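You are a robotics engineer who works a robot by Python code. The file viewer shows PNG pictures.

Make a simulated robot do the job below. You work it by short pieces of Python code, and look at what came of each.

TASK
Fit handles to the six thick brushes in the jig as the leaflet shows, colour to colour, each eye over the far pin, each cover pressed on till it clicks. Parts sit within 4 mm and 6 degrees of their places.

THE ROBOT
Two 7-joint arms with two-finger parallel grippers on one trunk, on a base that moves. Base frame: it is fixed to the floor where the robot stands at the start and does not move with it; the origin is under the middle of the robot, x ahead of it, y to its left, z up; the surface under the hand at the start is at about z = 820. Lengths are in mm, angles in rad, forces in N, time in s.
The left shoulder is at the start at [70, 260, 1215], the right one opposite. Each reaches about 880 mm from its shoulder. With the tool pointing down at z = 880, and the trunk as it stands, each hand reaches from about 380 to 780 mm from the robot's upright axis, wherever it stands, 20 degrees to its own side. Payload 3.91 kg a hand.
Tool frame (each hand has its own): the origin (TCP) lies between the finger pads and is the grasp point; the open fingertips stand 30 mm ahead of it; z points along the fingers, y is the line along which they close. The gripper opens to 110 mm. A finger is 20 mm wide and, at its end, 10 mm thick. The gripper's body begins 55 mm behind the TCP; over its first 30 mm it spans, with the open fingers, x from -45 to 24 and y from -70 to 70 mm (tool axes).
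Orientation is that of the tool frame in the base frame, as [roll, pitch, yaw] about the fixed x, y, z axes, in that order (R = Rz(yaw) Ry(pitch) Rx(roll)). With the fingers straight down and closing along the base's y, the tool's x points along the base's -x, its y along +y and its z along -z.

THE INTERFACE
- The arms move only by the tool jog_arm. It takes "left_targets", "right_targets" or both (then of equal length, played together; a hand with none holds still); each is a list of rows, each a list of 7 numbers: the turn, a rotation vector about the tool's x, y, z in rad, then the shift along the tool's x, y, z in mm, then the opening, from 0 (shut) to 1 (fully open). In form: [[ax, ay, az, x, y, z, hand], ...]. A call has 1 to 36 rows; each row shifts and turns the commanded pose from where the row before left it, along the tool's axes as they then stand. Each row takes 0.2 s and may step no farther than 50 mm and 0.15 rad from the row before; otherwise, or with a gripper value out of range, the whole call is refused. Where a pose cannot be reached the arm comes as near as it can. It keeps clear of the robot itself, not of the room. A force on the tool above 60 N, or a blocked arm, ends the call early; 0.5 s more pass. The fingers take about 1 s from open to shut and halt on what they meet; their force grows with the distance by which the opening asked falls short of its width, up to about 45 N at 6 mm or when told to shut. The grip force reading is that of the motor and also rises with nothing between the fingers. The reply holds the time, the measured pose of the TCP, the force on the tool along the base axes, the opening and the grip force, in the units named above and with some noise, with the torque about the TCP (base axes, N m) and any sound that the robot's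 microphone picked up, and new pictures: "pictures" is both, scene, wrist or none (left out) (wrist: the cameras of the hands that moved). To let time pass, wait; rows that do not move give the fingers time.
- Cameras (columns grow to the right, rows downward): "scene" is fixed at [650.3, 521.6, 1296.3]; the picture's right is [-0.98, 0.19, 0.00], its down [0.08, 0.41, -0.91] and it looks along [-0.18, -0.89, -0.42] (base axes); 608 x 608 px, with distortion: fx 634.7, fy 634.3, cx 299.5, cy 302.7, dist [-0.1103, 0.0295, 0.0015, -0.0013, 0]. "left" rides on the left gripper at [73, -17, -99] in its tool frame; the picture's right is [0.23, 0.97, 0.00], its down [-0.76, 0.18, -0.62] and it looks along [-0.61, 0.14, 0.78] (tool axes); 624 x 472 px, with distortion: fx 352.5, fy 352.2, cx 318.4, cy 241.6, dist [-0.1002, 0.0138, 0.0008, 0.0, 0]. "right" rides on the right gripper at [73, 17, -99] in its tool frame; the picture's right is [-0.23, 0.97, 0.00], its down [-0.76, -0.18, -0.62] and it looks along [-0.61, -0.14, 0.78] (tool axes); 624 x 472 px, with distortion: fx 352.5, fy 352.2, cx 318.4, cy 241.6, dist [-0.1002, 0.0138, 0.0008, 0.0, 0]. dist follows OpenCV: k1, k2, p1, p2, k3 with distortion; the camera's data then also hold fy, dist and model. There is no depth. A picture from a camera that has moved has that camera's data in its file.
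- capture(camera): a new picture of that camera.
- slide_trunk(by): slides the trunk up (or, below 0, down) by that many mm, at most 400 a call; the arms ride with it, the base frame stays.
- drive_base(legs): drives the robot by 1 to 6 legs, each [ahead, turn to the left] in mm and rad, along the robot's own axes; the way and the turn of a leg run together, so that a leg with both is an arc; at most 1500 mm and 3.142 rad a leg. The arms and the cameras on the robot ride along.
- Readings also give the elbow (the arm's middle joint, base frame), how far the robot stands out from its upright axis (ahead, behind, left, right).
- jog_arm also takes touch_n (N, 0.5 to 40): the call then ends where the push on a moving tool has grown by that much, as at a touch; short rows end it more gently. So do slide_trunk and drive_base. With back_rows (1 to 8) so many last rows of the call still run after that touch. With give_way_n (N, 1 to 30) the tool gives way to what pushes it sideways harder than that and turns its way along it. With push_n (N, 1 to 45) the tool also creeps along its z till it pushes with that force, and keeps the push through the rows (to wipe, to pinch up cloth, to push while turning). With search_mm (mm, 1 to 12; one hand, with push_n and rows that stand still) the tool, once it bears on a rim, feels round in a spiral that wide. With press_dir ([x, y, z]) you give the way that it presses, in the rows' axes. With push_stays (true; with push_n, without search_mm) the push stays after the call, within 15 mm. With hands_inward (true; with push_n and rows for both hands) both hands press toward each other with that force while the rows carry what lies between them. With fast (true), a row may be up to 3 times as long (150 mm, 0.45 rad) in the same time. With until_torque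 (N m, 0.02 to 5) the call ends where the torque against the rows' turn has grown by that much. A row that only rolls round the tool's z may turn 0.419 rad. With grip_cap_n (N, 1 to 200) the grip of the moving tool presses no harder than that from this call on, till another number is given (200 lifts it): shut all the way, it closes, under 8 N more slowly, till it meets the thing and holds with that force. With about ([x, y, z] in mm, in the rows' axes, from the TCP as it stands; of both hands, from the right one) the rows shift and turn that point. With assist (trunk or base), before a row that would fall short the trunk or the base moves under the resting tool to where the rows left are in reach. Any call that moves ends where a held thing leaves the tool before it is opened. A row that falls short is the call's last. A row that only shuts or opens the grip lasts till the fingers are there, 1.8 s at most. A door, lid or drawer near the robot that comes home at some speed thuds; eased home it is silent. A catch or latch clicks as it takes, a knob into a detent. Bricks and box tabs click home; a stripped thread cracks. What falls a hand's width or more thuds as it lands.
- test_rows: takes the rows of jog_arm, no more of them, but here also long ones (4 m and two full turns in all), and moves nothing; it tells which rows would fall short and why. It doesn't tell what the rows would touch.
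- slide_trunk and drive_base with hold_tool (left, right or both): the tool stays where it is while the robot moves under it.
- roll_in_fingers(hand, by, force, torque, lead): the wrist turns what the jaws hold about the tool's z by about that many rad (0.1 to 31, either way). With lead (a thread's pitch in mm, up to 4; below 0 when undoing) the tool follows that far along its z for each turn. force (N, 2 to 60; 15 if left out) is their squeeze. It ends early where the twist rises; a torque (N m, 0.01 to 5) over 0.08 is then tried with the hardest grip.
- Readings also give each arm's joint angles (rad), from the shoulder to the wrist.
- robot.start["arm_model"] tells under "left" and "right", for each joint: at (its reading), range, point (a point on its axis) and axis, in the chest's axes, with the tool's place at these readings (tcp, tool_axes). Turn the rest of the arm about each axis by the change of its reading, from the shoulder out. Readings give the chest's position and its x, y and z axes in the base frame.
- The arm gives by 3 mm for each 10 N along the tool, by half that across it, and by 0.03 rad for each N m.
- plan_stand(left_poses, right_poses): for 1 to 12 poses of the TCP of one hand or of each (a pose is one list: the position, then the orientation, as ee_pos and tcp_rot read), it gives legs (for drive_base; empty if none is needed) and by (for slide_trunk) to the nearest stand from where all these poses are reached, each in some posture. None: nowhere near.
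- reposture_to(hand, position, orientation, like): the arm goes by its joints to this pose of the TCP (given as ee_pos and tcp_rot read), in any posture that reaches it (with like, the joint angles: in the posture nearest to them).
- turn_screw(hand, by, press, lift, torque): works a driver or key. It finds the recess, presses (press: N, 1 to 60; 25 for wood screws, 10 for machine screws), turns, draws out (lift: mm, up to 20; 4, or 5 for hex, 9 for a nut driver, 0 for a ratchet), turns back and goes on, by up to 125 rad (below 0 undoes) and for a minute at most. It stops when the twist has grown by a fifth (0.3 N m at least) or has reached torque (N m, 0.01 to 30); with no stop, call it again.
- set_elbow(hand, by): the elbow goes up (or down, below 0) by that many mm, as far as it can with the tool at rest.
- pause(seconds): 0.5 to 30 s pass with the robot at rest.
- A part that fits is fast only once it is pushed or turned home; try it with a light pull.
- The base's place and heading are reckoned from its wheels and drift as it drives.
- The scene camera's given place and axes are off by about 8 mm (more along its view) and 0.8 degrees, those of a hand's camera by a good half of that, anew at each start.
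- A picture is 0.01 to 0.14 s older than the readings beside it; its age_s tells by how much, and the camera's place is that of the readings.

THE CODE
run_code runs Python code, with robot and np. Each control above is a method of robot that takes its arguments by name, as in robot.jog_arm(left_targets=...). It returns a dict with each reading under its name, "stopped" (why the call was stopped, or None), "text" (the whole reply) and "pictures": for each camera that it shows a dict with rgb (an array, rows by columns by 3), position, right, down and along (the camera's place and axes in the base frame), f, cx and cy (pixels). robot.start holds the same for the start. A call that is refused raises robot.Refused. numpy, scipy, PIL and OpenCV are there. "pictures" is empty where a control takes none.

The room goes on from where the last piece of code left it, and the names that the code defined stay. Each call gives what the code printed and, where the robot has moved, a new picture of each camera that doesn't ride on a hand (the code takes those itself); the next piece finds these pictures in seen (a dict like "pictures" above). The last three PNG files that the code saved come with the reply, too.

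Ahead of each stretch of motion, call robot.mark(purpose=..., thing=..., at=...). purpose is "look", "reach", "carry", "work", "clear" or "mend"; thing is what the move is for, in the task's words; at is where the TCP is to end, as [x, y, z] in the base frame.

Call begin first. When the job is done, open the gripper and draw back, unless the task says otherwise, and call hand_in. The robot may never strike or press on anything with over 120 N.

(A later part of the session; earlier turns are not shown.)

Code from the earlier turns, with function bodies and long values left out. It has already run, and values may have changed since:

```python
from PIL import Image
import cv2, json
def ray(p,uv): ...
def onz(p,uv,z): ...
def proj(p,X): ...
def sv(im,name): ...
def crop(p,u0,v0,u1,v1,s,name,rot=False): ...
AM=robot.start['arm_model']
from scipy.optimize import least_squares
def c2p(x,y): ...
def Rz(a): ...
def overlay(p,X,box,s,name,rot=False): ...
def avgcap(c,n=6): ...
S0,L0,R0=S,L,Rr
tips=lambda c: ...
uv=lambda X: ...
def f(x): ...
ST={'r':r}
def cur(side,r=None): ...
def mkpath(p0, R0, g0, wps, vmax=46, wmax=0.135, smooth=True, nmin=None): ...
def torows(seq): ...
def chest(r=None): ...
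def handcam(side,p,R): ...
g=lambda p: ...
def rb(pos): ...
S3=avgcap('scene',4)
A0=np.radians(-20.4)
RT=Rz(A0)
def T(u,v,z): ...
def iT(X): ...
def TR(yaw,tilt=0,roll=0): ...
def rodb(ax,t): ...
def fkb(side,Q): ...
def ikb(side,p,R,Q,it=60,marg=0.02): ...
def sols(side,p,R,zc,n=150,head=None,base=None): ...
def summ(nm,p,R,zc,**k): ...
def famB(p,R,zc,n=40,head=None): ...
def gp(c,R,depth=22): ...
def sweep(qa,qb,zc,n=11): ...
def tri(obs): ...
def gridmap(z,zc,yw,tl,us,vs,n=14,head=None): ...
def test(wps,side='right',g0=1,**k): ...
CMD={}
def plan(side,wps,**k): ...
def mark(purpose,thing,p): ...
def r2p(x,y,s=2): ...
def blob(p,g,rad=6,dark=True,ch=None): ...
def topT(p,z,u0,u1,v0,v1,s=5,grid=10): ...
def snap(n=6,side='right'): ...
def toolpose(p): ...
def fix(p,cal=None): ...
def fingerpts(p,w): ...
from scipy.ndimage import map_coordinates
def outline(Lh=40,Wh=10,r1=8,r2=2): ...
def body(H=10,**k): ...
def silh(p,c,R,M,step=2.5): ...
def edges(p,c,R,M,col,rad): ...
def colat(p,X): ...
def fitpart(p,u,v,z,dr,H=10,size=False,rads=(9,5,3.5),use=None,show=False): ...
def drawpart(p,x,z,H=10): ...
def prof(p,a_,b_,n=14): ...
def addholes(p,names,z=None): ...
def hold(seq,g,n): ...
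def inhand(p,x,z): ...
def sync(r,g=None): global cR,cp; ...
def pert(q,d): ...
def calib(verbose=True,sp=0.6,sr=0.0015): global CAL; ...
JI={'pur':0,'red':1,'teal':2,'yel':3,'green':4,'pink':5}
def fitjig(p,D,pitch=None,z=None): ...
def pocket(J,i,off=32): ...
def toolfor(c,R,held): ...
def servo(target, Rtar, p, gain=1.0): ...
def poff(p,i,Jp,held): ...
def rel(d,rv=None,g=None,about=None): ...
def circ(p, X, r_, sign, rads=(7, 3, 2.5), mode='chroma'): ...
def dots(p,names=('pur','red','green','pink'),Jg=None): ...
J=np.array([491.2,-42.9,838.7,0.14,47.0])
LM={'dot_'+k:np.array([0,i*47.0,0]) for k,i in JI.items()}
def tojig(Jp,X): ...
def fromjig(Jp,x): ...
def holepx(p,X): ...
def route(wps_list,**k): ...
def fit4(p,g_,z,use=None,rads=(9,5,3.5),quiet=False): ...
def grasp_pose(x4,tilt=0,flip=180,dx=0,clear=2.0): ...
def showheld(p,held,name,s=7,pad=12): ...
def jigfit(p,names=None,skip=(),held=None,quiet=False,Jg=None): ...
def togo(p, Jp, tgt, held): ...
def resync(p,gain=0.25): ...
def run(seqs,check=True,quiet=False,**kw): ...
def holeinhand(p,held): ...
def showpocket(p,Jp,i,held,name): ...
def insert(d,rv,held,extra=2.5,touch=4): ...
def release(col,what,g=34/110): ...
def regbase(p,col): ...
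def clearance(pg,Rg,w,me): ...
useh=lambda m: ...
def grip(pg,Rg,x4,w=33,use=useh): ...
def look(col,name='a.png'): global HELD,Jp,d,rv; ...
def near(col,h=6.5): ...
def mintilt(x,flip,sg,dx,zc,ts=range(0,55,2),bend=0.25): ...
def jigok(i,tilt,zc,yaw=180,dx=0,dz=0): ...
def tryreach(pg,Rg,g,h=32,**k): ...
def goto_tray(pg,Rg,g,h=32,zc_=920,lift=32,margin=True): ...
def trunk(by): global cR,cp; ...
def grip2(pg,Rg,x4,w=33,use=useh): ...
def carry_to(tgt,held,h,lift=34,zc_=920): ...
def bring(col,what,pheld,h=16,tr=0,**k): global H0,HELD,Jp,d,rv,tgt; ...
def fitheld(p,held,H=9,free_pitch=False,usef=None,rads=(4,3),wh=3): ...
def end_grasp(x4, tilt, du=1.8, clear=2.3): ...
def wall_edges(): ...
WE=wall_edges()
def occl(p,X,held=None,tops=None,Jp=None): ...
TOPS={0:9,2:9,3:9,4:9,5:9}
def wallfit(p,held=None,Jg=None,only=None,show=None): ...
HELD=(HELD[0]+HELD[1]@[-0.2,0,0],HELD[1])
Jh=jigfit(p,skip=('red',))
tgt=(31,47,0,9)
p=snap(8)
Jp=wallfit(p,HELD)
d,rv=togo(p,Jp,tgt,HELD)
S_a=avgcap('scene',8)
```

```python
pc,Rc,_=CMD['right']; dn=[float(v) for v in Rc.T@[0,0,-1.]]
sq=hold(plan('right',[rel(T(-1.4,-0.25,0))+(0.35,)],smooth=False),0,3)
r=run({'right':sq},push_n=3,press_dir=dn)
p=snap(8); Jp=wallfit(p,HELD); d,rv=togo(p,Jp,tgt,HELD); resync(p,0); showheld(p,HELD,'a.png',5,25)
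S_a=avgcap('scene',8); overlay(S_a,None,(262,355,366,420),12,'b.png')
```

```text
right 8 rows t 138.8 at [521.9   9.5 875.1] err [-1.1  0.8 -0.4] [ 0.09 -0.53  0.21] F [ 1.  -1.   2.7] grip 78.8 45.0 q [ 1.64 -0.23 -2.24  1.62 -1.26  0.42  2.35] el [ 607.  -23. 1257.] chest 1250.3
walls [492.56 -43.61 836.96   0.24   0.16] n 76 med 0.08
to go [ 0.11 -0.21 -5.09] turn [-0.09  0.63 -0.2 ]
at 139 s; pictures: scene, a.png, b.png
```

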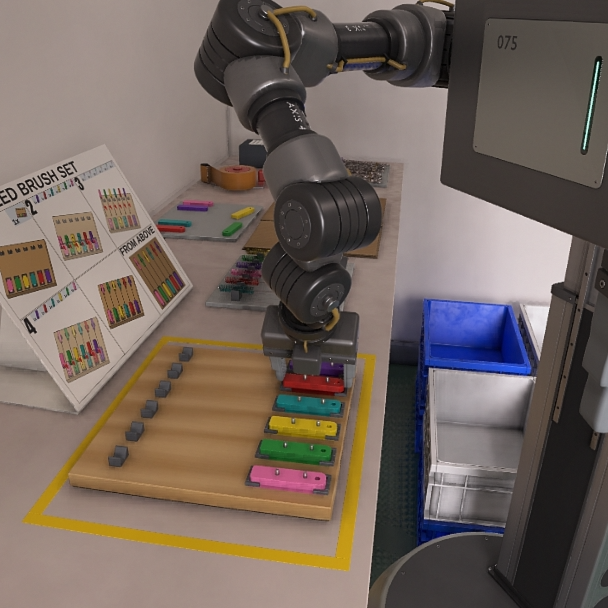

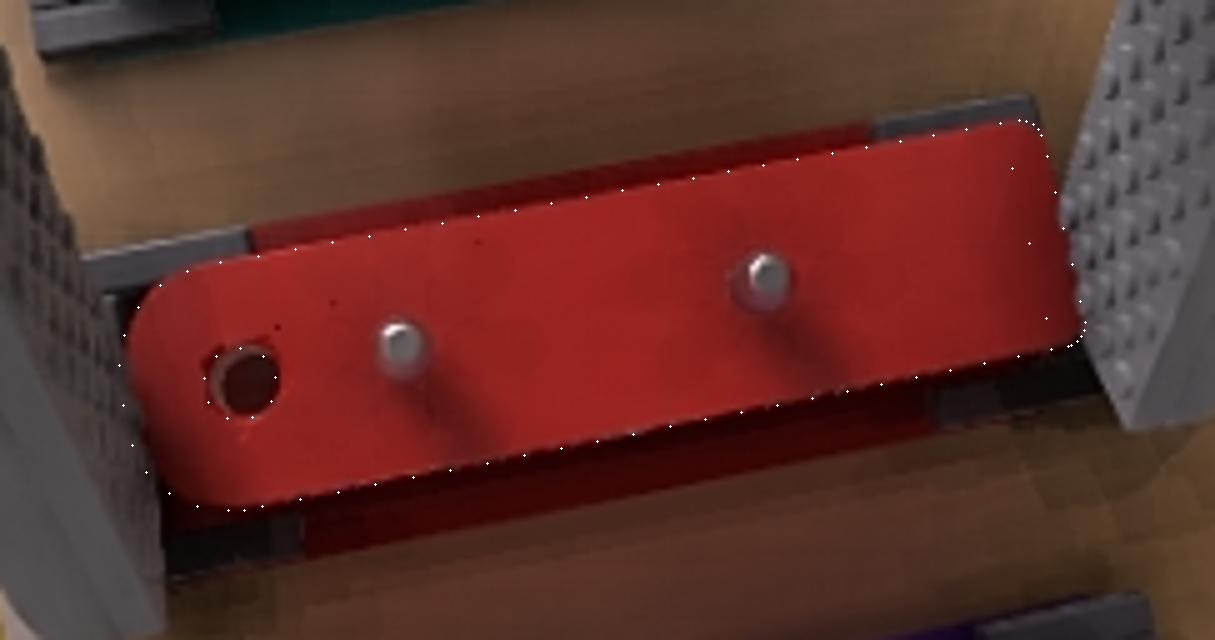

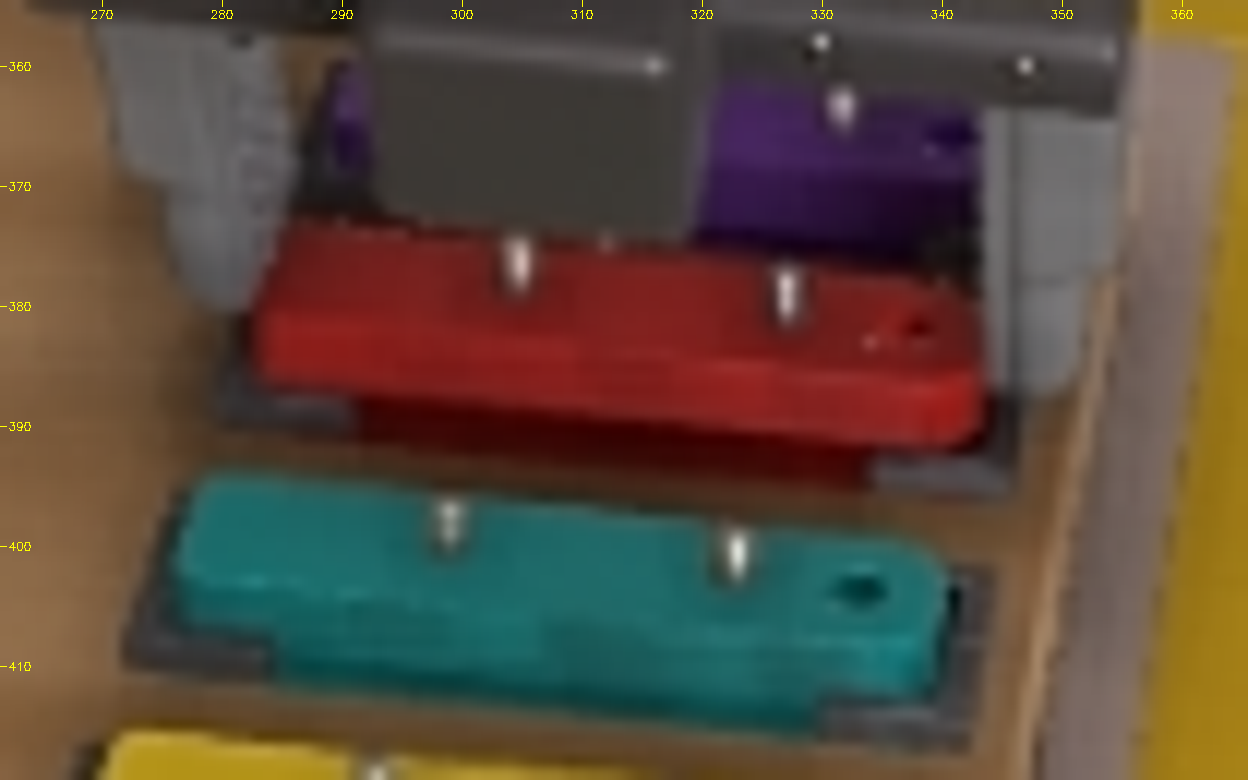

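```python
pc,Rc,_=CMD['right']; dn=[float(v) for v in Rc.T@[0,0,-1.]]
sq=hold(plan('right',[rel(T(0,-0.9,0),np.radians([0,0,-0.2]),0,HELD[0])+(0.25,)],smooth=False),0,4)
r=run({'right':sq},push_n=3,press_dir=dn)
p=snap(8); Jp=wallfit(p,HELD); d,rv=togo(p,Jp,tgt,HELD); resync(p,0); showheld(p,HELD,'a.png',5,25)
S_a=avgcap('scene',8); overlay(S_a,None,(262,355,366,420),12,'b.png')
```

```text
right 8 rows t 140.6 at [521.3   8.1 876. ] err [-2.  -0.   1.3] [ 0.09 -0.04  0.12] F [0.6 1.2 4. ] grip 78.8 45.0 q [ 1.64 -0.22 -2.24  1.62 -1.26  0.42  2.35] el [ 609.  -23. 1258.] chest 1250.2
walls [491.53 -43.03 838.18   0.21   0.15] n 76 med 0.06
to go [ 0.87  0.64 -4.48] turn [-0.11  0.    0.23]
at 141 s; pictures: scene, a.png, b.png
```

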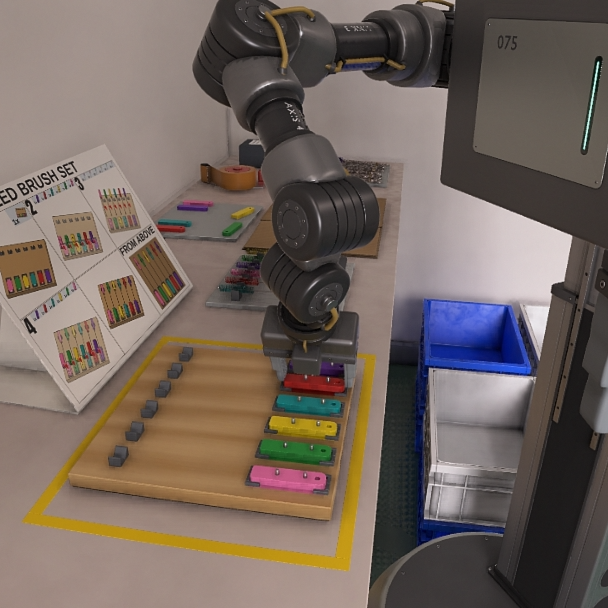

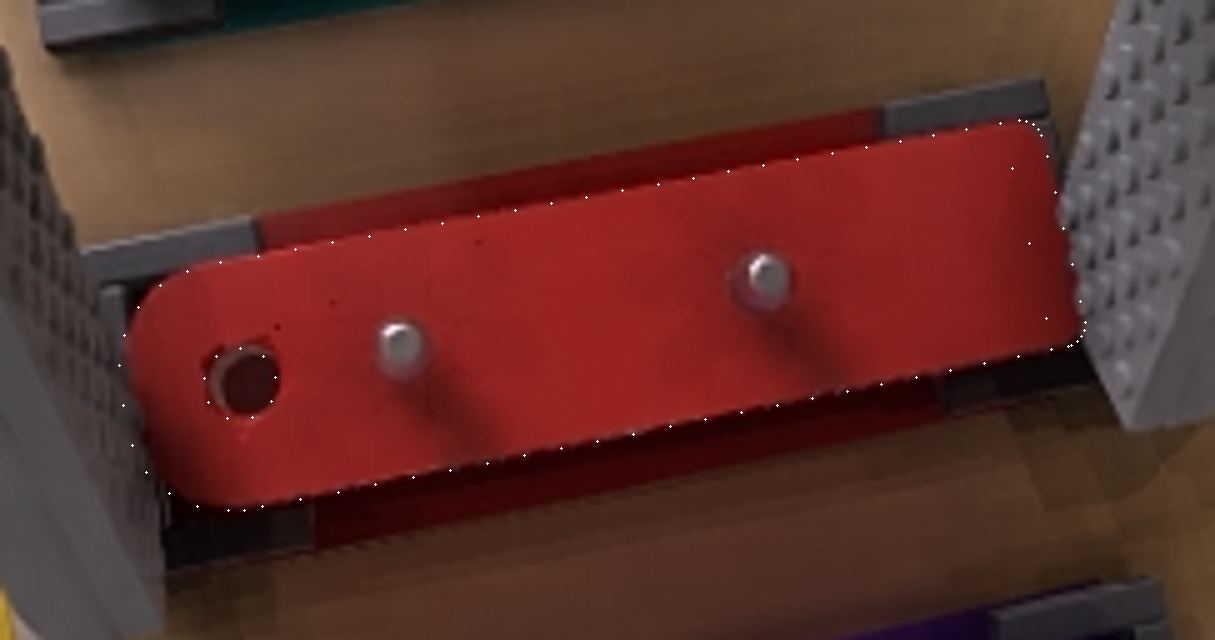

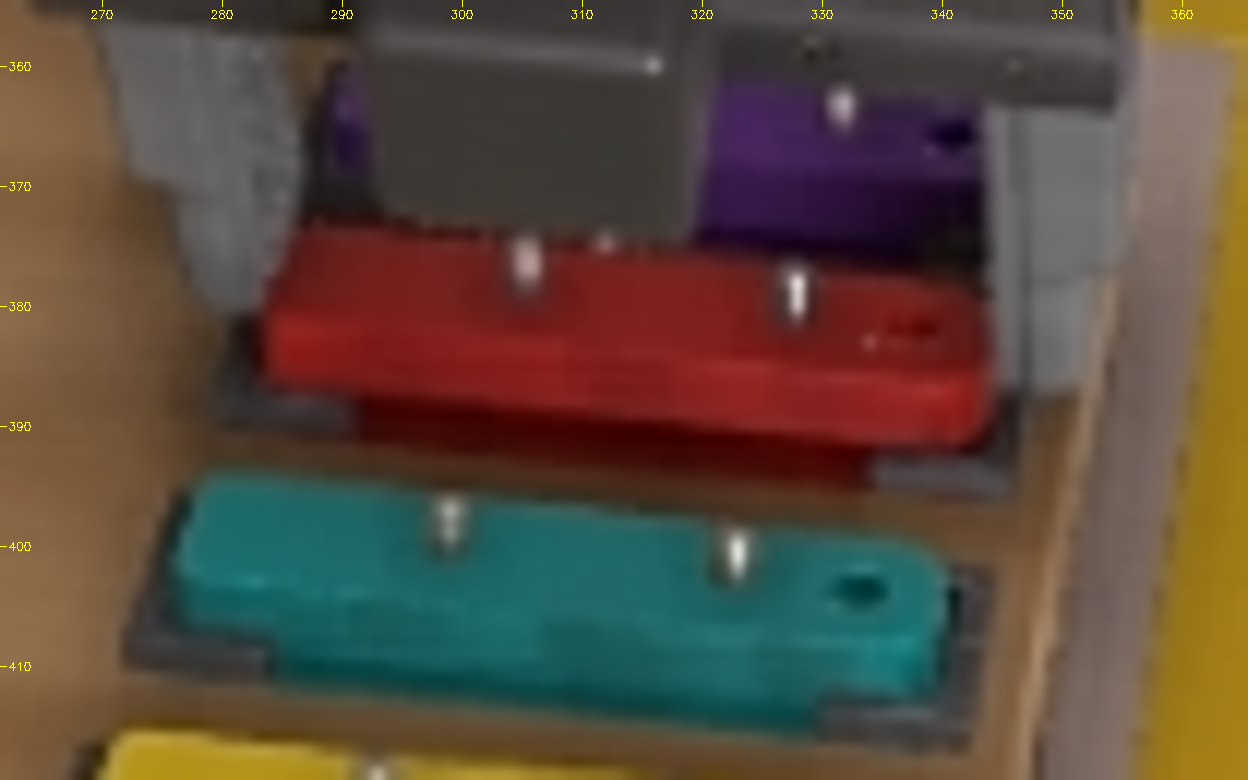

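```python
# calibrate the scene camera on the jig's dots (start picture) for local use
Sd=np.array([blob(S3,g_,4,dark=False) for g_ in [(341.5,372),(337.5,390),(333,410),(328.5,432),(323,457),(317.5,484.5)]])
Xd=np.array([fromjig(Jp,[0,47*i,0]) for i in range(6)])
s=least_squares(lambda y:np.r_[(proj(pert(S3,y*[.01,.01,.01,8,8,8]),Xd)-Sd).ravel()/0.2,y],np.zeros(6)); SC=s.x*[.01,.01,.01,8,8,8]; print(SC,np.abs(s.fun[:-6]).max()*0.2)
Sq=pert(S_a,SC); t,Rt=toolpose(p); c=t+Rt@HELD[0]; R=Rt@HELD[1]
Xp=np.array([(x,10,z) for x in np.arange(-32,39,7) for z in(0,-9)])@R.T+c
Xf=np.array([(-10,s_*(39.4+y),z) for s_ in(-1,1) for y in(0,5,10) for z in(30,)]+[(-10,s_*39.4,z) for s_ in(-1,1) for z in(25,20)])@Rt.T+t
Xt=np.array([fromjig(Jp,(x+31,104,9)) for x in np.arange(-32,39,7)]+[fromjig(Jp,(31+sx*x,47+14.35,z)) for sx in(-1,1) for x in(28.5,44.3) for z in(0,4)])
overlay(Sq,np.r_[Xp,Xf,Xt],(268,365,358,412),15,'a.png')
print('low corner over floor',tojig(Jp,t+Rt@[-10,0,30]),'part',tojig(Jp,c))
```

```text
[ 0.01  0.    0.01 -6.68 -0.5  -1.09] 0.16377760668791552
low corner over floor [30.54 45.28  6.19] part [30.13 46.37 13.48]
at 141 s; pictures: a.png
```

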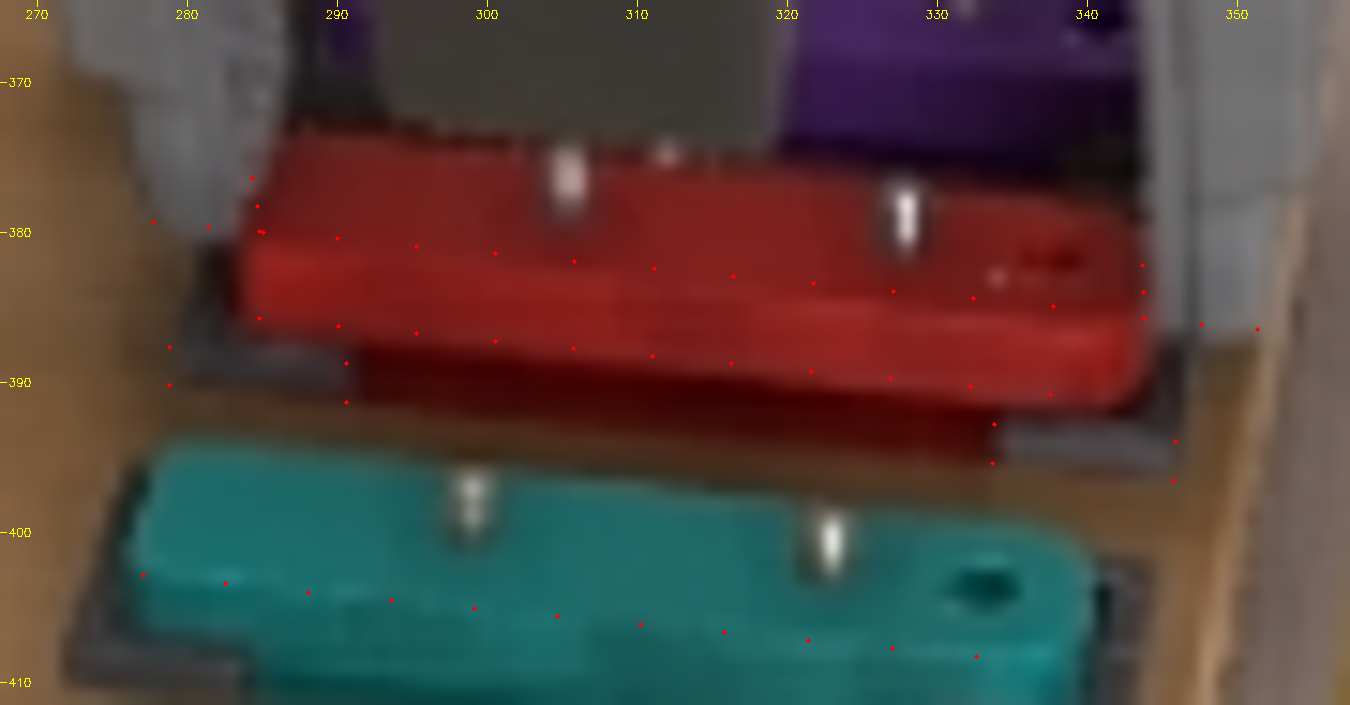

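```python
pc,Rc,_=CMD['right']; dn=[float(v) for v in Rc.T@[0,0,-1.]]
sq=hold(plan('right',[rel(T(0.6,0.45,0))+(0.25,)],smooth=False),0,2)
r=run({'right':sq},push_n=3,press_dir=dn)
p=snap(8); Jp=wallfit(p,HELD); d,rv=togo(p,Jp,tgt,HELD); resync(p,0)
S_b=S_a; S_a=avgcap('scene',8); overlay(S_a,None,(262,355,366,420),12,'b.png')
```

```text
right 6 rows t 142.0 at [521.5   9.4 873.9] err [-0.8  0.2 -1.4] [ 0.03 -0.04  0.  ] F [-1.7 -0.3  0.3] grip 78.8 44.7 q [ 1.64 -0.22 -2.24  1.62 -1.26  0.42  2.35] el [ 610.  -23. 1257.] chest 1250.2
walls [492.01 -43.13 837.03   0.09   0.14] n 75 med 0.06
to go [ 0.26  0.16 -4.42] turn [-0.04  0.    0.26]
at 142 s; pictures: scene, b.png
```

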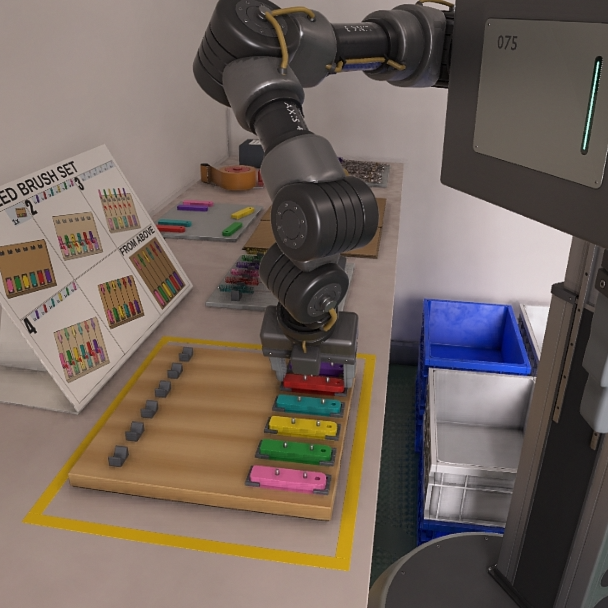

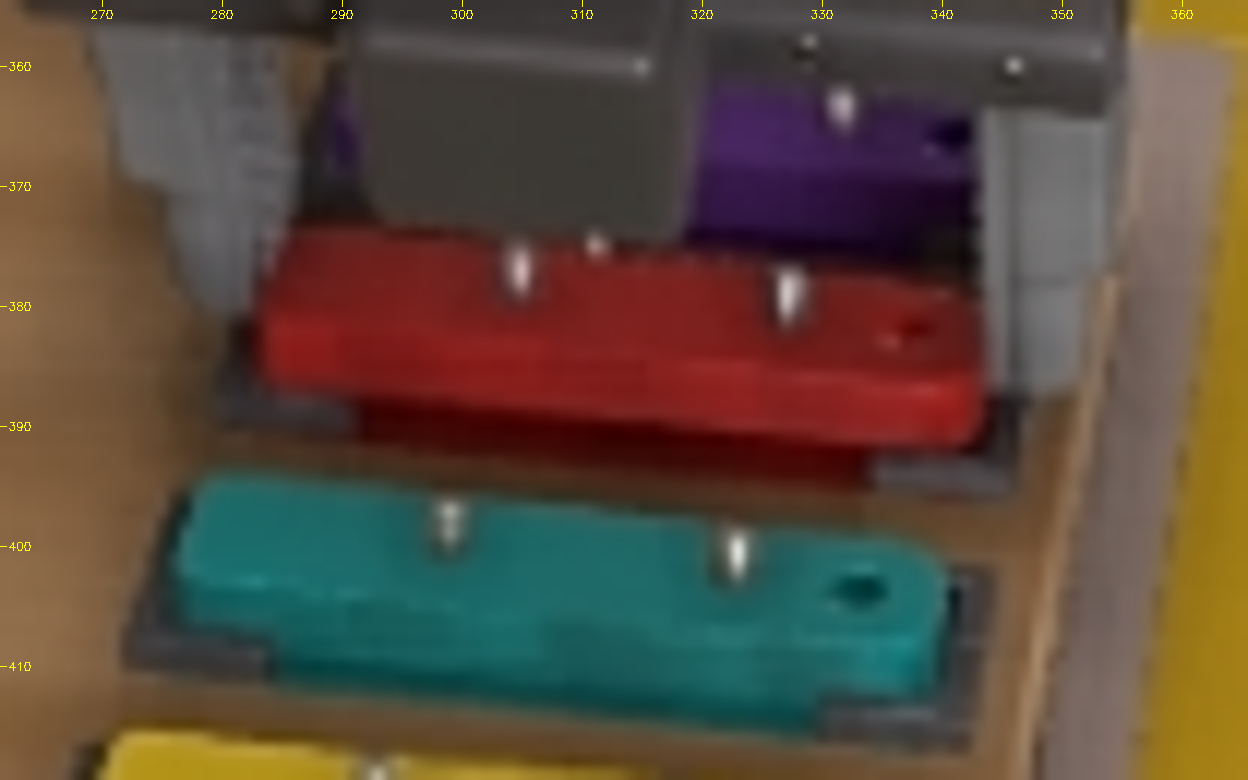

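```python
pc,Rc,_=CMD['right']
r=run({'right':mkpath(pc,Rc,0,[(pc+[0,0,-3.6],Rc,0,0.9)],smooth=False)},touch_n=3.5)
p=snap(6); Jp=wallfit(p,HELD); d,rv=togo(p,Jp,tgt,HELD)
p=release('red','red handle half with pins',g=90/110); resync(p,0)
crop(p,150,50,480,330,3.5,'a.png',True)
S_a=avgcap('scene',8); overlay(S_a,None,(262,355,366,420),12,'b.png')
```

```text
right 5 rows t 143.2 at [521.6   9.5 873.8] err [-1.4  0.4  3.3] [0.03 0.06 0.  ] F [-0.  -0.2 -0.5] grip 78.8 44.9 q [ 1.64 -0.22 -2.24  1.62 -1.26  0.42  2.34] el [ 612.  -26. 1257.] chest 1250.2
  | stopped in row 3 (right hand): the force on the tool changed by as much as was asked; the commanded pose now lies on the row's line, as far along as the tool got
walls [492.7  -44.45 836.84   0.15   0.08] n 74 med 0.05
to go [ 0.23  0.04 -4.17] turn [-0.06 -0.12  0.23]
at 144 s; pictures: scene, a.png, b.png
```

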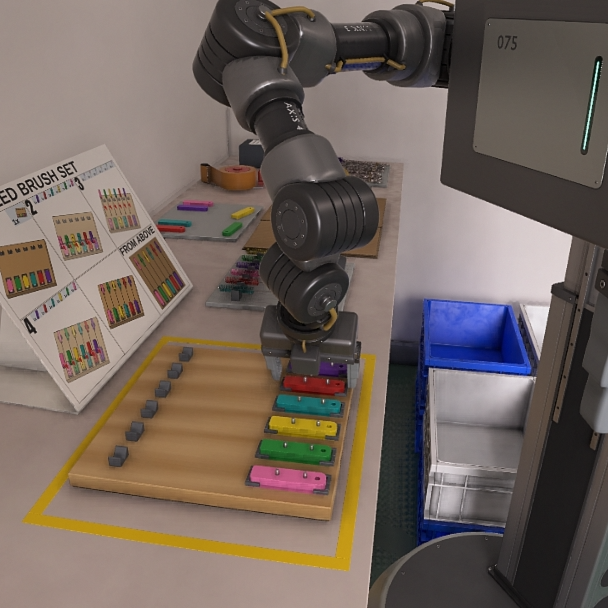

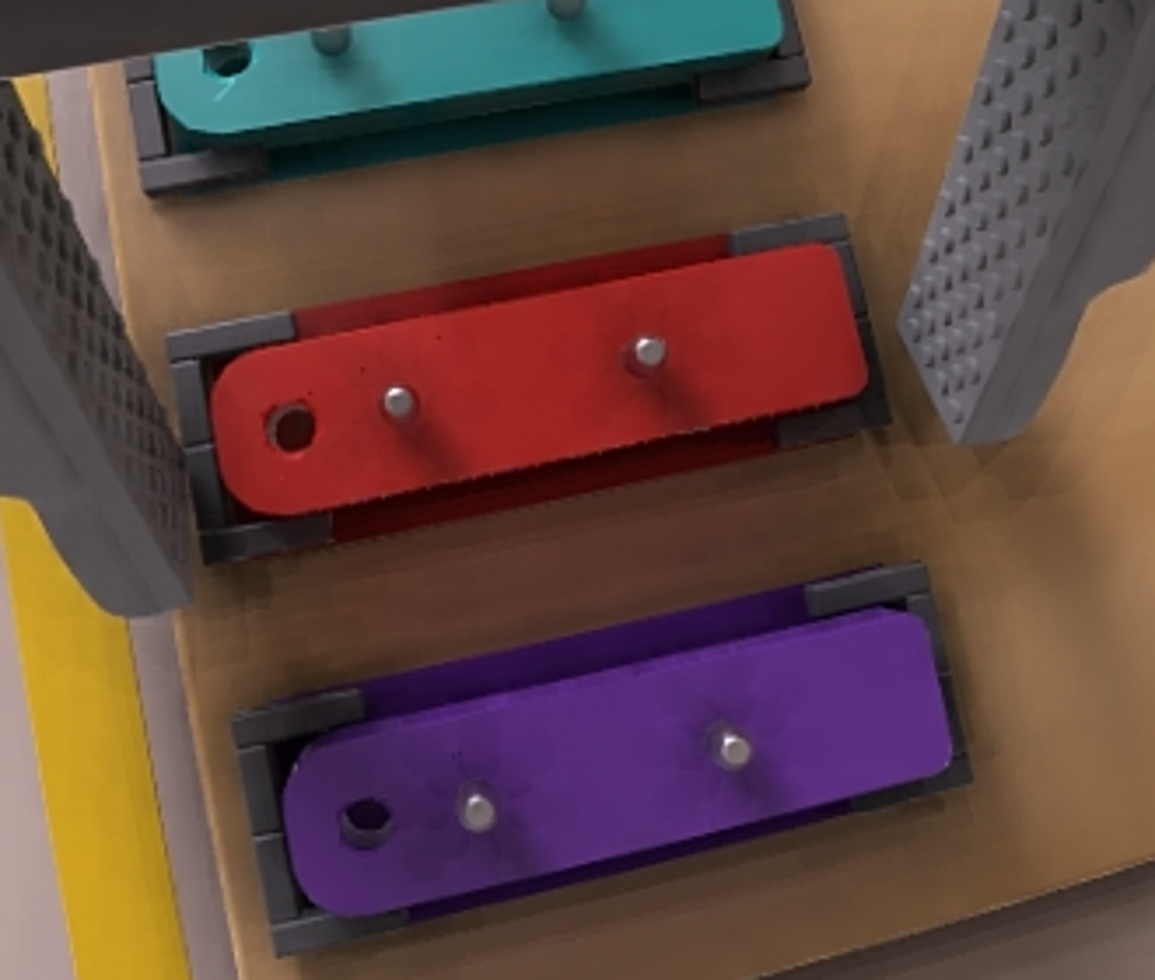

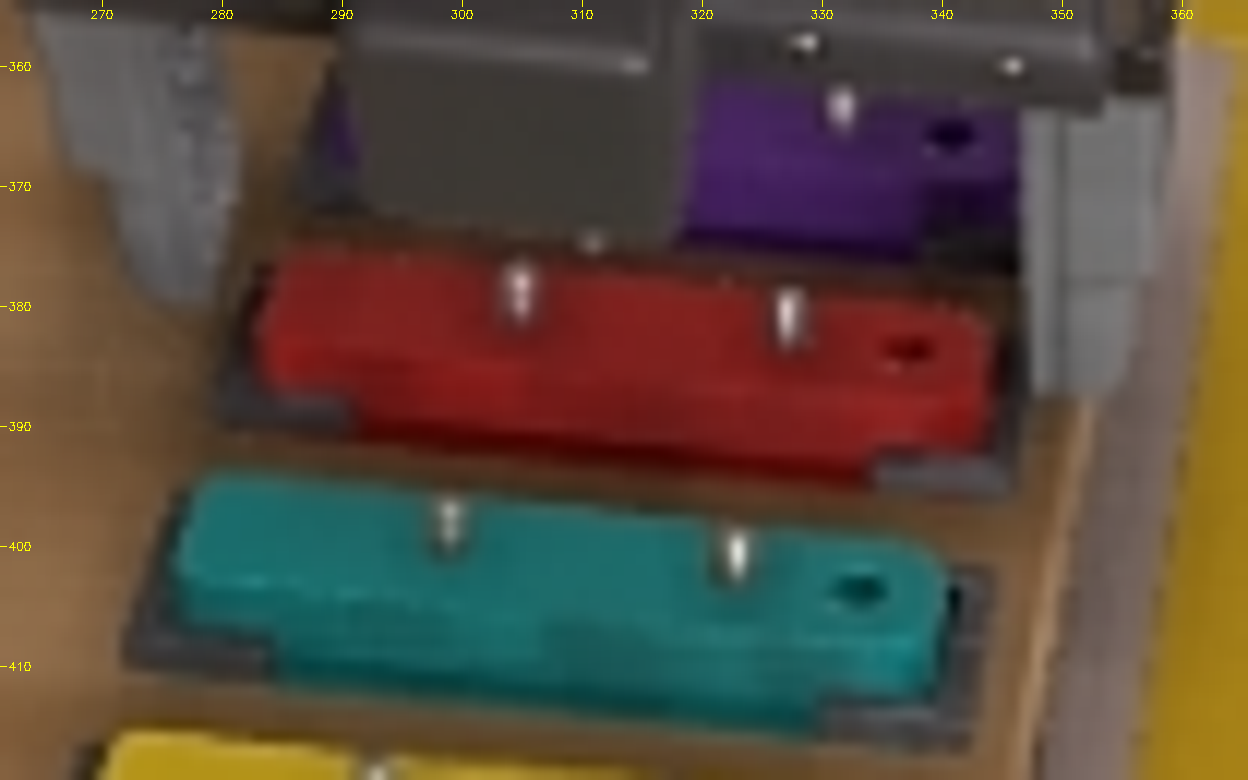

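```python
TOPS={i:9 for i in range(6)}; LM.pop('dot_red'); LM['hole_red']=np.array([0.3,47,9])
Jp=wallfit(p,None)
for col,pins in {'red':[(650,351),(398,402)],'pur':[(734,749),(478,812)]}.items():
    for a_,b_ in pins: print(col,[tojig(Jp,onz(fix(p),(480-a_/3.5-0.5,330-b_/3.5-0.5),Jp[2]+z)[0]) for z in(15,)])
def wire_pose(u,v,z,tilt,yaw=180,depth=4):
    R=TR(yaw,tilt); return T(u,v,z-depth)-30*R[:,2],R
def bestq(pg,Rg,zc):
    Q,em=famB(pg,Rg,zc,30)
    if not len(Q): return 'none %d'%em
    lo,hi=np.array(AM['right']['range']).T; mg=np.minimum(Q-lo,hi-Q).min(1); return '%.2f'%mg.max()
for zc in [1252,1300,1350]:
    for tl in [0,10,20]:
        s=f'{zc} {tl}: '
        for u,v,z in [(576,-282,850),(576,-360,850),(575,-472,850),(576,-282,900),(576,-400,900),(590,-160,900),(593,-43,849),(593,192,849),(593,192,900)]:
            s+=bestq(*wire_pose(u,v,z,tl),zc)+' | '
        print(s)
```

```text
walls [492.36 -43.95 836.86   0.24   0.28] n 88 med 0.09
red [array([43.42, 47.1 , 15.  ])]
red [array([13.18, 46.81, 15.  ])]
pur [array([43.38, -0.1 , 15.  ])]
pur [array([13.27, -0.27, 15.  ])]
1252 0: none 10 | none 10 | 0.11 | none 36 | none 32 | 0.06 | 0.41 | 0.22 | 0.23 | 
1252 10: 0.09 | 0.09 | 0.21 | none 7 | none 5 | 0.17 | 0.46 | 0.24 | 0.26 | 
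1252 20: 0.22 | 0.22 | 0.27 | 0.12 | 0.09 | 0.30 | 0.49 | 0.22 | 0.26 | 
1300 0: 0.10 | 0.10 | 0.22 | none 11 | none 999 | 0.15 | 0.41 | 0.20 | 0.22 | 
1300 10: 0.20 | 0.21 | 0.32 | 0.08 | 0.11 | 0.26 | 0.47 | 0.20 | 0.23 | 
1300 20: 0.34 | 0.34 | 0.44 | 0.22 | 0.25 | 0.39 | 0.50 | 0.17 | 0.22 | 
1350 0: 0.25 | 0.25 | 0.35 | 0.10 | 0.13 | 0.27 | 0.43 | 0.16 | 0.20 | 
1350 10: 0.35 | 0.35 | 0.44 | 0.20 | 0.23 | 0.37 | 0.49 | 0.12 | 0.20 | 
1350 20: 0.47 | 0.47 | 0.43 | 0.34 | 0.36 | 0.49 | 0.48 | 0.08 | 0.17 |
at 144 s; pictures: none, as the robot has not moved
```

```python
trunk(68)
BT=12
pg,Rg=wire_pose(576,-280,850,BT); g24=24/110
sq=route([[(T(570,-120,935),TR(140,-5),60/110),(pg+[0,0,36],Rg,g24,35)],[(T(600,-120,930),TR(150,5),60/110),(pg+[0,0,36],Rg,g24,35)]])
mark('reach','teal brush',pg)
r=run({'right':sq})
pB=snap(10); crop(pB,0,0,624,472,2,'a.png',True)
sv(topT(fix(pB),850,500,680,-420,-250,6),'b.png')
```

```text
trunk 1319.4 t 145.2 at [522.7   9.3 941.9] F [-0.5 -0.5  0. ] q [ 1.64 -0.22 -2.24  1.62 -1.26  0.41  2.35] None
15 every row is in reach
right 15 rows t 148.6 at [ 580.5 -279.7  911.7] err [-1.7  0.3  0.4] [0.26 0.09 0.12] F [-0.1  0.6 -0.2] grip 23.6 0.0 q [ 1.43  1.1  -2.12  2.33 -1.05 -0.29  0.15] el [ 717. -479. 1274.] chest 1318.7
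at 149 s; pictures: scene, a.png, b.png
```

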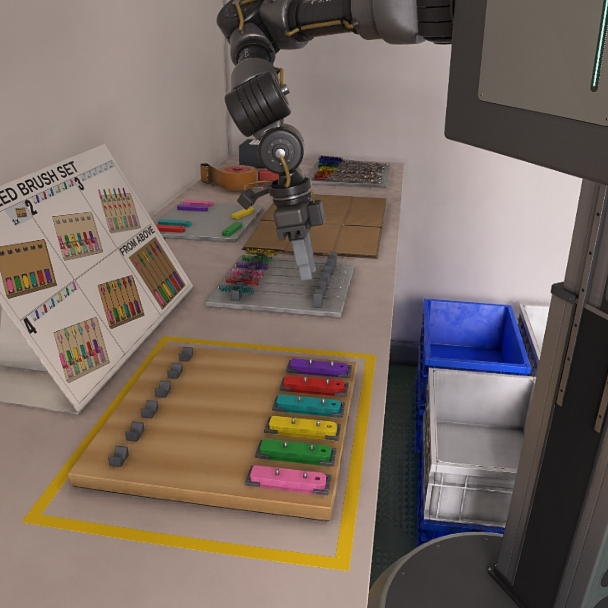

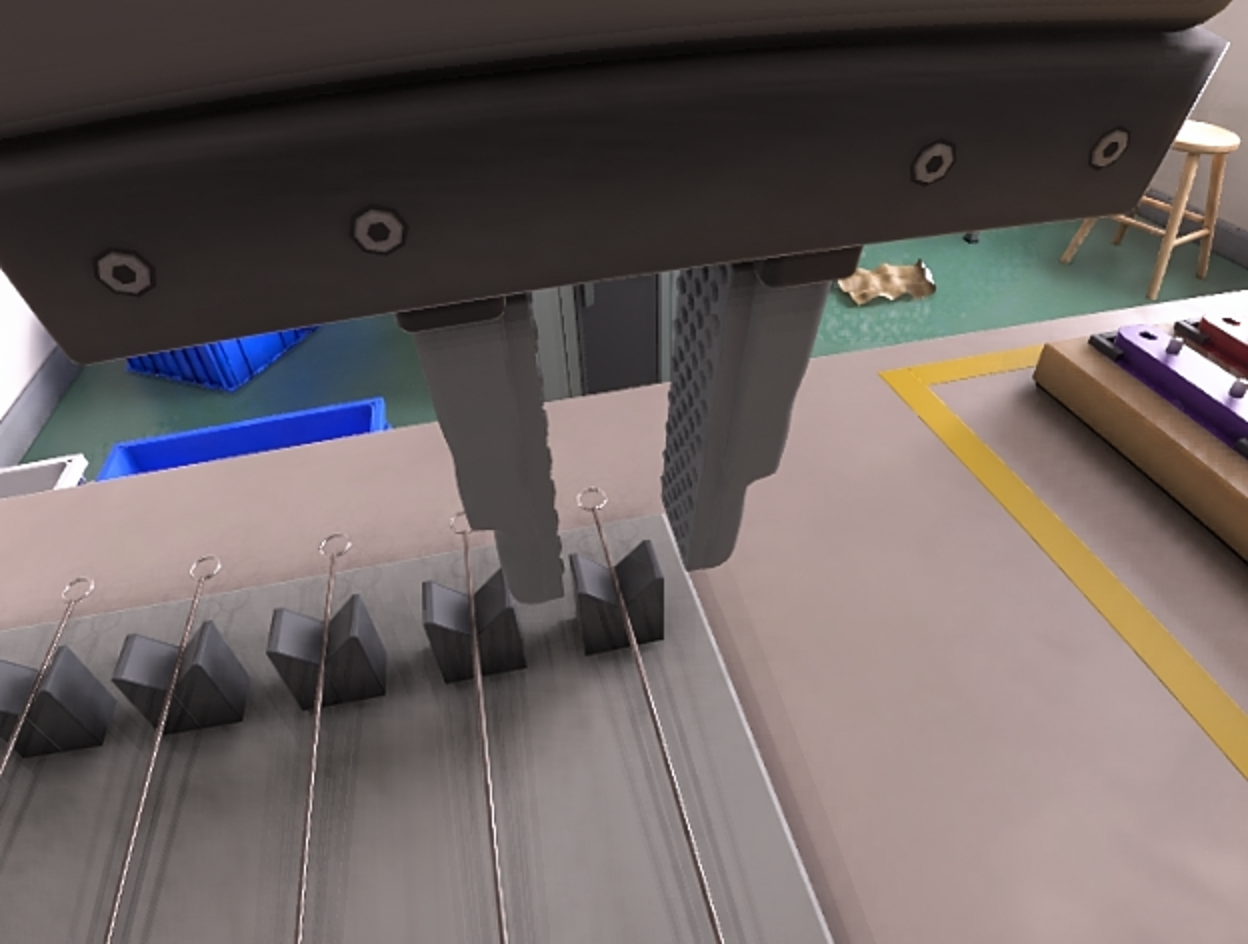

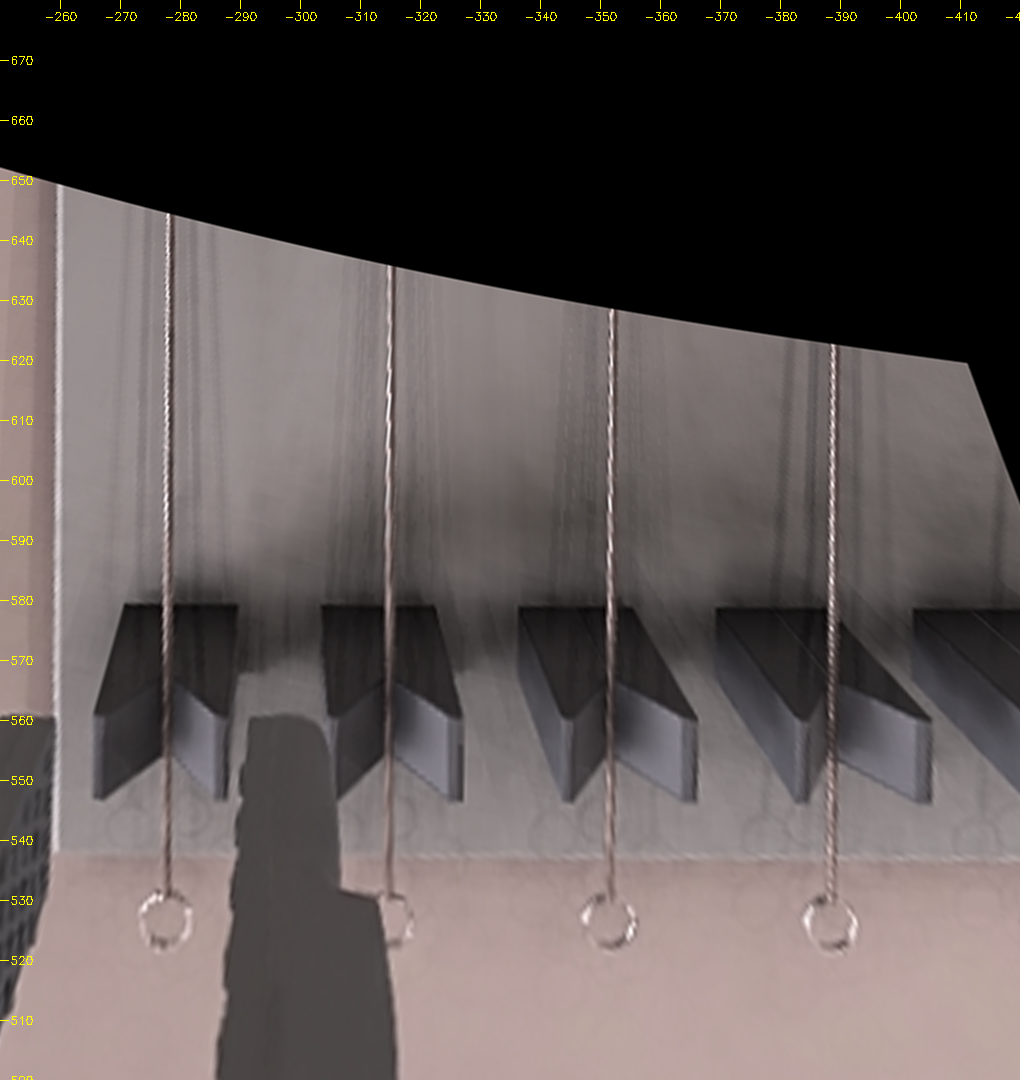

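```python
from scipy.ndimage import median_filter, gaussian_filter
from scipy.optimize import minimize
def ridge(p):
    if 'ridge' not in p:
        im=p['rgb'].astype(float); bg=np.stack([median_filter(im[...,k],size=9) for k in range(3)],-1)
        p['ridge']=gaussian_filter(np.sqrt(np.clip(np.linalg.norm(im-bg,axis=2)-3,0,70)),0.6)
    return p['ridge']
def ringfit(p,u,v,z,rr=4.2,span=5):
    q=fix(p); Rg_=ridge(p); t=np.linspace(0,2*np.pi,48,endpoint=False); t=t[np.abs(np.sin(t/2))>0.12]; C=np.c_[np.cos(t),np.sin(t),0*t]
    def sc(y,r_):
        s=0
        for k,w in((0,1),(1.3,-0.35),(-1.3,-0.35)):
            uu=proj(q,(np.array([y[0],y[1],z])+(r_+k)*C)@RT.T); s=s+w*map_coordinates(Rg_,[uu[:,1],uu[:,0]],order=1).mean()
        return s
    G=[(u+a_,v+b_) for a_ in np.arange(-span,span+.1,0.7) for b_ in np.arange(-span,span+.1,0.7)]; g_=G[int(np.argmax([sc(y,rr) for y in G]))]
    s=minimize(lambda y:-sc(y,y[2]),[g_[0],g_[1],rr],method='Nelder-Mead',options=dict(xatol=0.01,fatol=1e-4,initial_simplex=np.array([g_[0],g_[1],rr])+np.r_[np.zeros((1,3)),0.3*np.eye(3)]))
    return s.x,-s.fun
def wirefit(p,v,z,us,span=4):
    q=fix(p); Rg_=ridge(p); out=[]; ss=np.arange(-span,span+.01,0.1)
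    for u in us:
        X=np.array([(u+du,v+s_,z) for du in np.linspace(-3,3,9) for s_ in ss])@RT.T; uu=proj(q,X)
        if uu[:,1].min()<1 or uu[:,0].min()<1 or uu[:,0].max()>622: continue
        I=map_coordinates(Rg_,[uu[:,1],uu[:,0]],order=1).reshape(9,-1).mean(0); I=gaussian_filter(I,3); w=np.clip(I-(0.5*I.max()+0.5*I.min()),0,None); out.append((u,v+(w*ss).sum()/w.sum()))
    return np.array(out)
ZW=846.5
E=[ringfit(pB,523,-277.7-38*i,ZW) for i in (0,2,3,4)]
for e in E: print(e)
W=[wirefit(pB,-278-38*i,ZW,np.arange(585,640,8)) for i in range(4)]
for w in W: print(w.mean(0),np.degrees(np.polyfit(w[:,0],w[:,1],1)[0]))
Ep=[proj(fix(pB),T(e[0][0],e[0][1],ZW))[0] for e in E]
E0=[blob(R0,np.array(g_)/2-0.25,3) if 0 else None for g_ in []]
for z in [845,846.5,848]:
    X=iT(onz(fix(pB),Ep,z)); e0=[ringfit(R0,*iT(onz(fix(R0),np.array(g_)/2-0.25,z)[0])[:2],z,span=2)[0] for g_ in[(657,168),(318,127)]]
    print(z,'pitch here',(X[0,1]-X[3,1])/4,'from R0',np.linalg.norm(e0[0][:2]-e0[1][:2])/5)
```

```text
(array([ 523.1 , -277.08,    4.11]), np.float64(4.016183375501145))
(array([ 522.62, -352.9 ,    4.11]), np.float64(3.7049808659799686))
(array([ 522.35, -390.74,    4.09]), np.float64(3.824814471061961))
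(array([ 522.16, -428.51,    4.16]), np.float64(3.9018203970013183))
[ 609.   -277.78] -0.4850136964841407
[ 605.   -315.45] -1.0784034478062814
[ 601.  -353.3] -0.9235370560519592
[ 601.   -391.21] -0.8386799712026857
845 pitch here 38.253487894623845 from R0 37.91744557691122
846.5 pitch here 37.856448663519856 from R0 37.7824449941488
848 pitch here 37.45940943241587 from R0 37.6433995657381
at 149 s; pictures: none, as the robot has not moved
```

```python
ZW=846.8; BP=37.8; RACK={'teal':0,'red':1,'pink':2,'pur':3,'green':4,'yel':5}; D_EYE=55; BH=-0.4
LEFT=set(RACK)
def eyes(p,guess_v0,guess_u=523.3,span=5):
    # rings of the brushes still in the rack that are in free view
    q=fix(p); out={}
    for k in sorted(LEFT,key=RACK.get):
        i=RACK[k]; u,v=guess_u-0.24*i,guess_v0-BP*i; C=np.array([T(u+5*np.cos(t_),v+5*np.sin(t_),ZW) for t_ in np.linspace(0,6.28,8)]); uu=proj(q,C)
        if uu.min()<6 or uu[:,0].max()>617 or occl(p,C,None,None,J).sum()>0: continue
        x_,s_=ringfit(p,u,v,ZW,4.1,span)
        if s_>2.0 and abs(x_[2]-4.1)<0.35: out[k]=proj(q,T(x_[0],x_[1],ZW))[0]
        print('   eye',k,x_,round(s_,1))
    return out
def rackz(p,E):
    ks=list(E); q=fix(p)
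    if len(ks)<2: return None
    X=iT(onz(q,[E[k] for k in ks],ZW)); sl=-np.polyfit([RACK[k] for k in ks],X[:,1],1)[0]; zc=q['position'][2]; return zc-(zc-ZW)*BP/sl
E=eyes(pB,-277.1); z=rackz(pB,E); e=iT(onz(fix(pB),E['teal'],z)[0]); print(z,e)
resync(pB,0); pg,Rg=wire_pose(e[0]+D_EYE,e[1]+D_EYE*np.radians(BH)-0.4,z,BT,180+BH)
r=run({'right':hold(plan('right',[(pg,Rg,g24,10)]),g24,1)})
pG=snap(10); E=eyes(pG,e[1],span=3); z=rackz(pG,E); t,Rt=toolpose(pG); EYE=Rt.T@(onz(fix(pG),E['teal'],z)[0]-t); print(z,'eye in tool',EYE, iT(Rt@EYE))
crop(pG,150,0,480,330,3.3,'a.png',True)
```

```text
eye teal [ 523.43 -277.12    4.1 ] 4.0
   eye pink [ 522.94 -352.79    4.1 ] 3.7
   eye pur [ 522.68 -390.54    4.08] 3.8
   eye green [ 522.51 -428.23    4.16] 3.9
846.7320992836246 [ 523.35 -277.11  846.73]
right 6 rows t 150.0 at [ 583.7 -276.2  870.6] err [-0.9  1.8 -1.5] [ 0.2   0.03 -0.04] F [0.6 0.2 0.5] grip 23.6 0.1 q [ 1.32  1.06 -2.12  2.21 -0.96 -0.33  0.06] el [ 715. -465. 1248.] chest 1318.7
   eye pink [ 524.32 -352.09    4.05] 3.7
   eye pur [ 523.75 -389.71    4.06] 4.1
Traceback (most recent call last):
  File "code92", line 21, in <module>
    pG=snap(10); E=eyes(pG,e[1],span=3); z=rackz(pG,E); t,Rt=toolpose(pG); EYE=Rt.T@(onz(fix(pG),E['teal'],z)[0]-t); print(z,'eye in tool',EYE, iT(Rt@EYE))
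                                                                                                 ~^^^^^^^^
KeyError: 'teal'
at 150 s; pictures: scene
```

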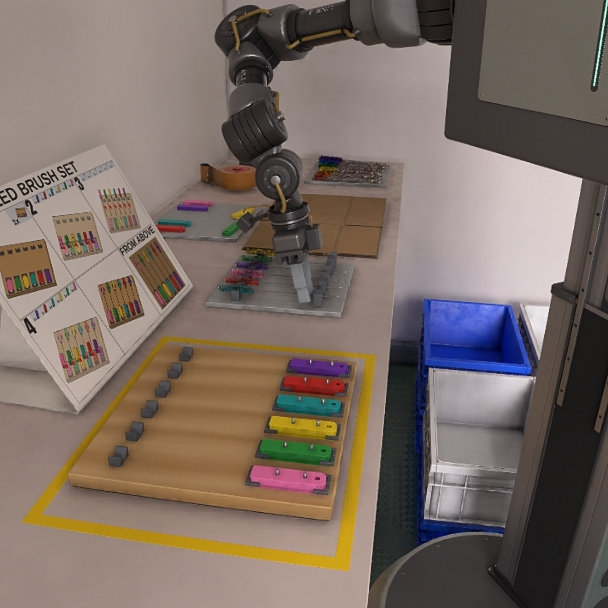

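```python
crop(pG,150,0,520,330,3.3,'a.png',True)
x_,s_=ringfit(pG,524.5,-276.5,ZW,4.1,3); print(x_,s_); E['teal']=proj(fix(pG),T(x_[0],x_[1],ZW))[0]
z=rackz(pG,E); t,Rt=toolpose(pG); EYE=Rt.T@(onz(fix(pG),E['teal'],z)[0]-t); print(z,'eye in tool',EYE, iT(Rt@EYE))
```

```text
[ 524.83 -277.17    4.09] 3.9026429999861043
846.0052171929057 eye in tool [-54.9    0.55  36.71] [-61.34  -0.04 -24.49]
at 150 s; pictures: a.png
```

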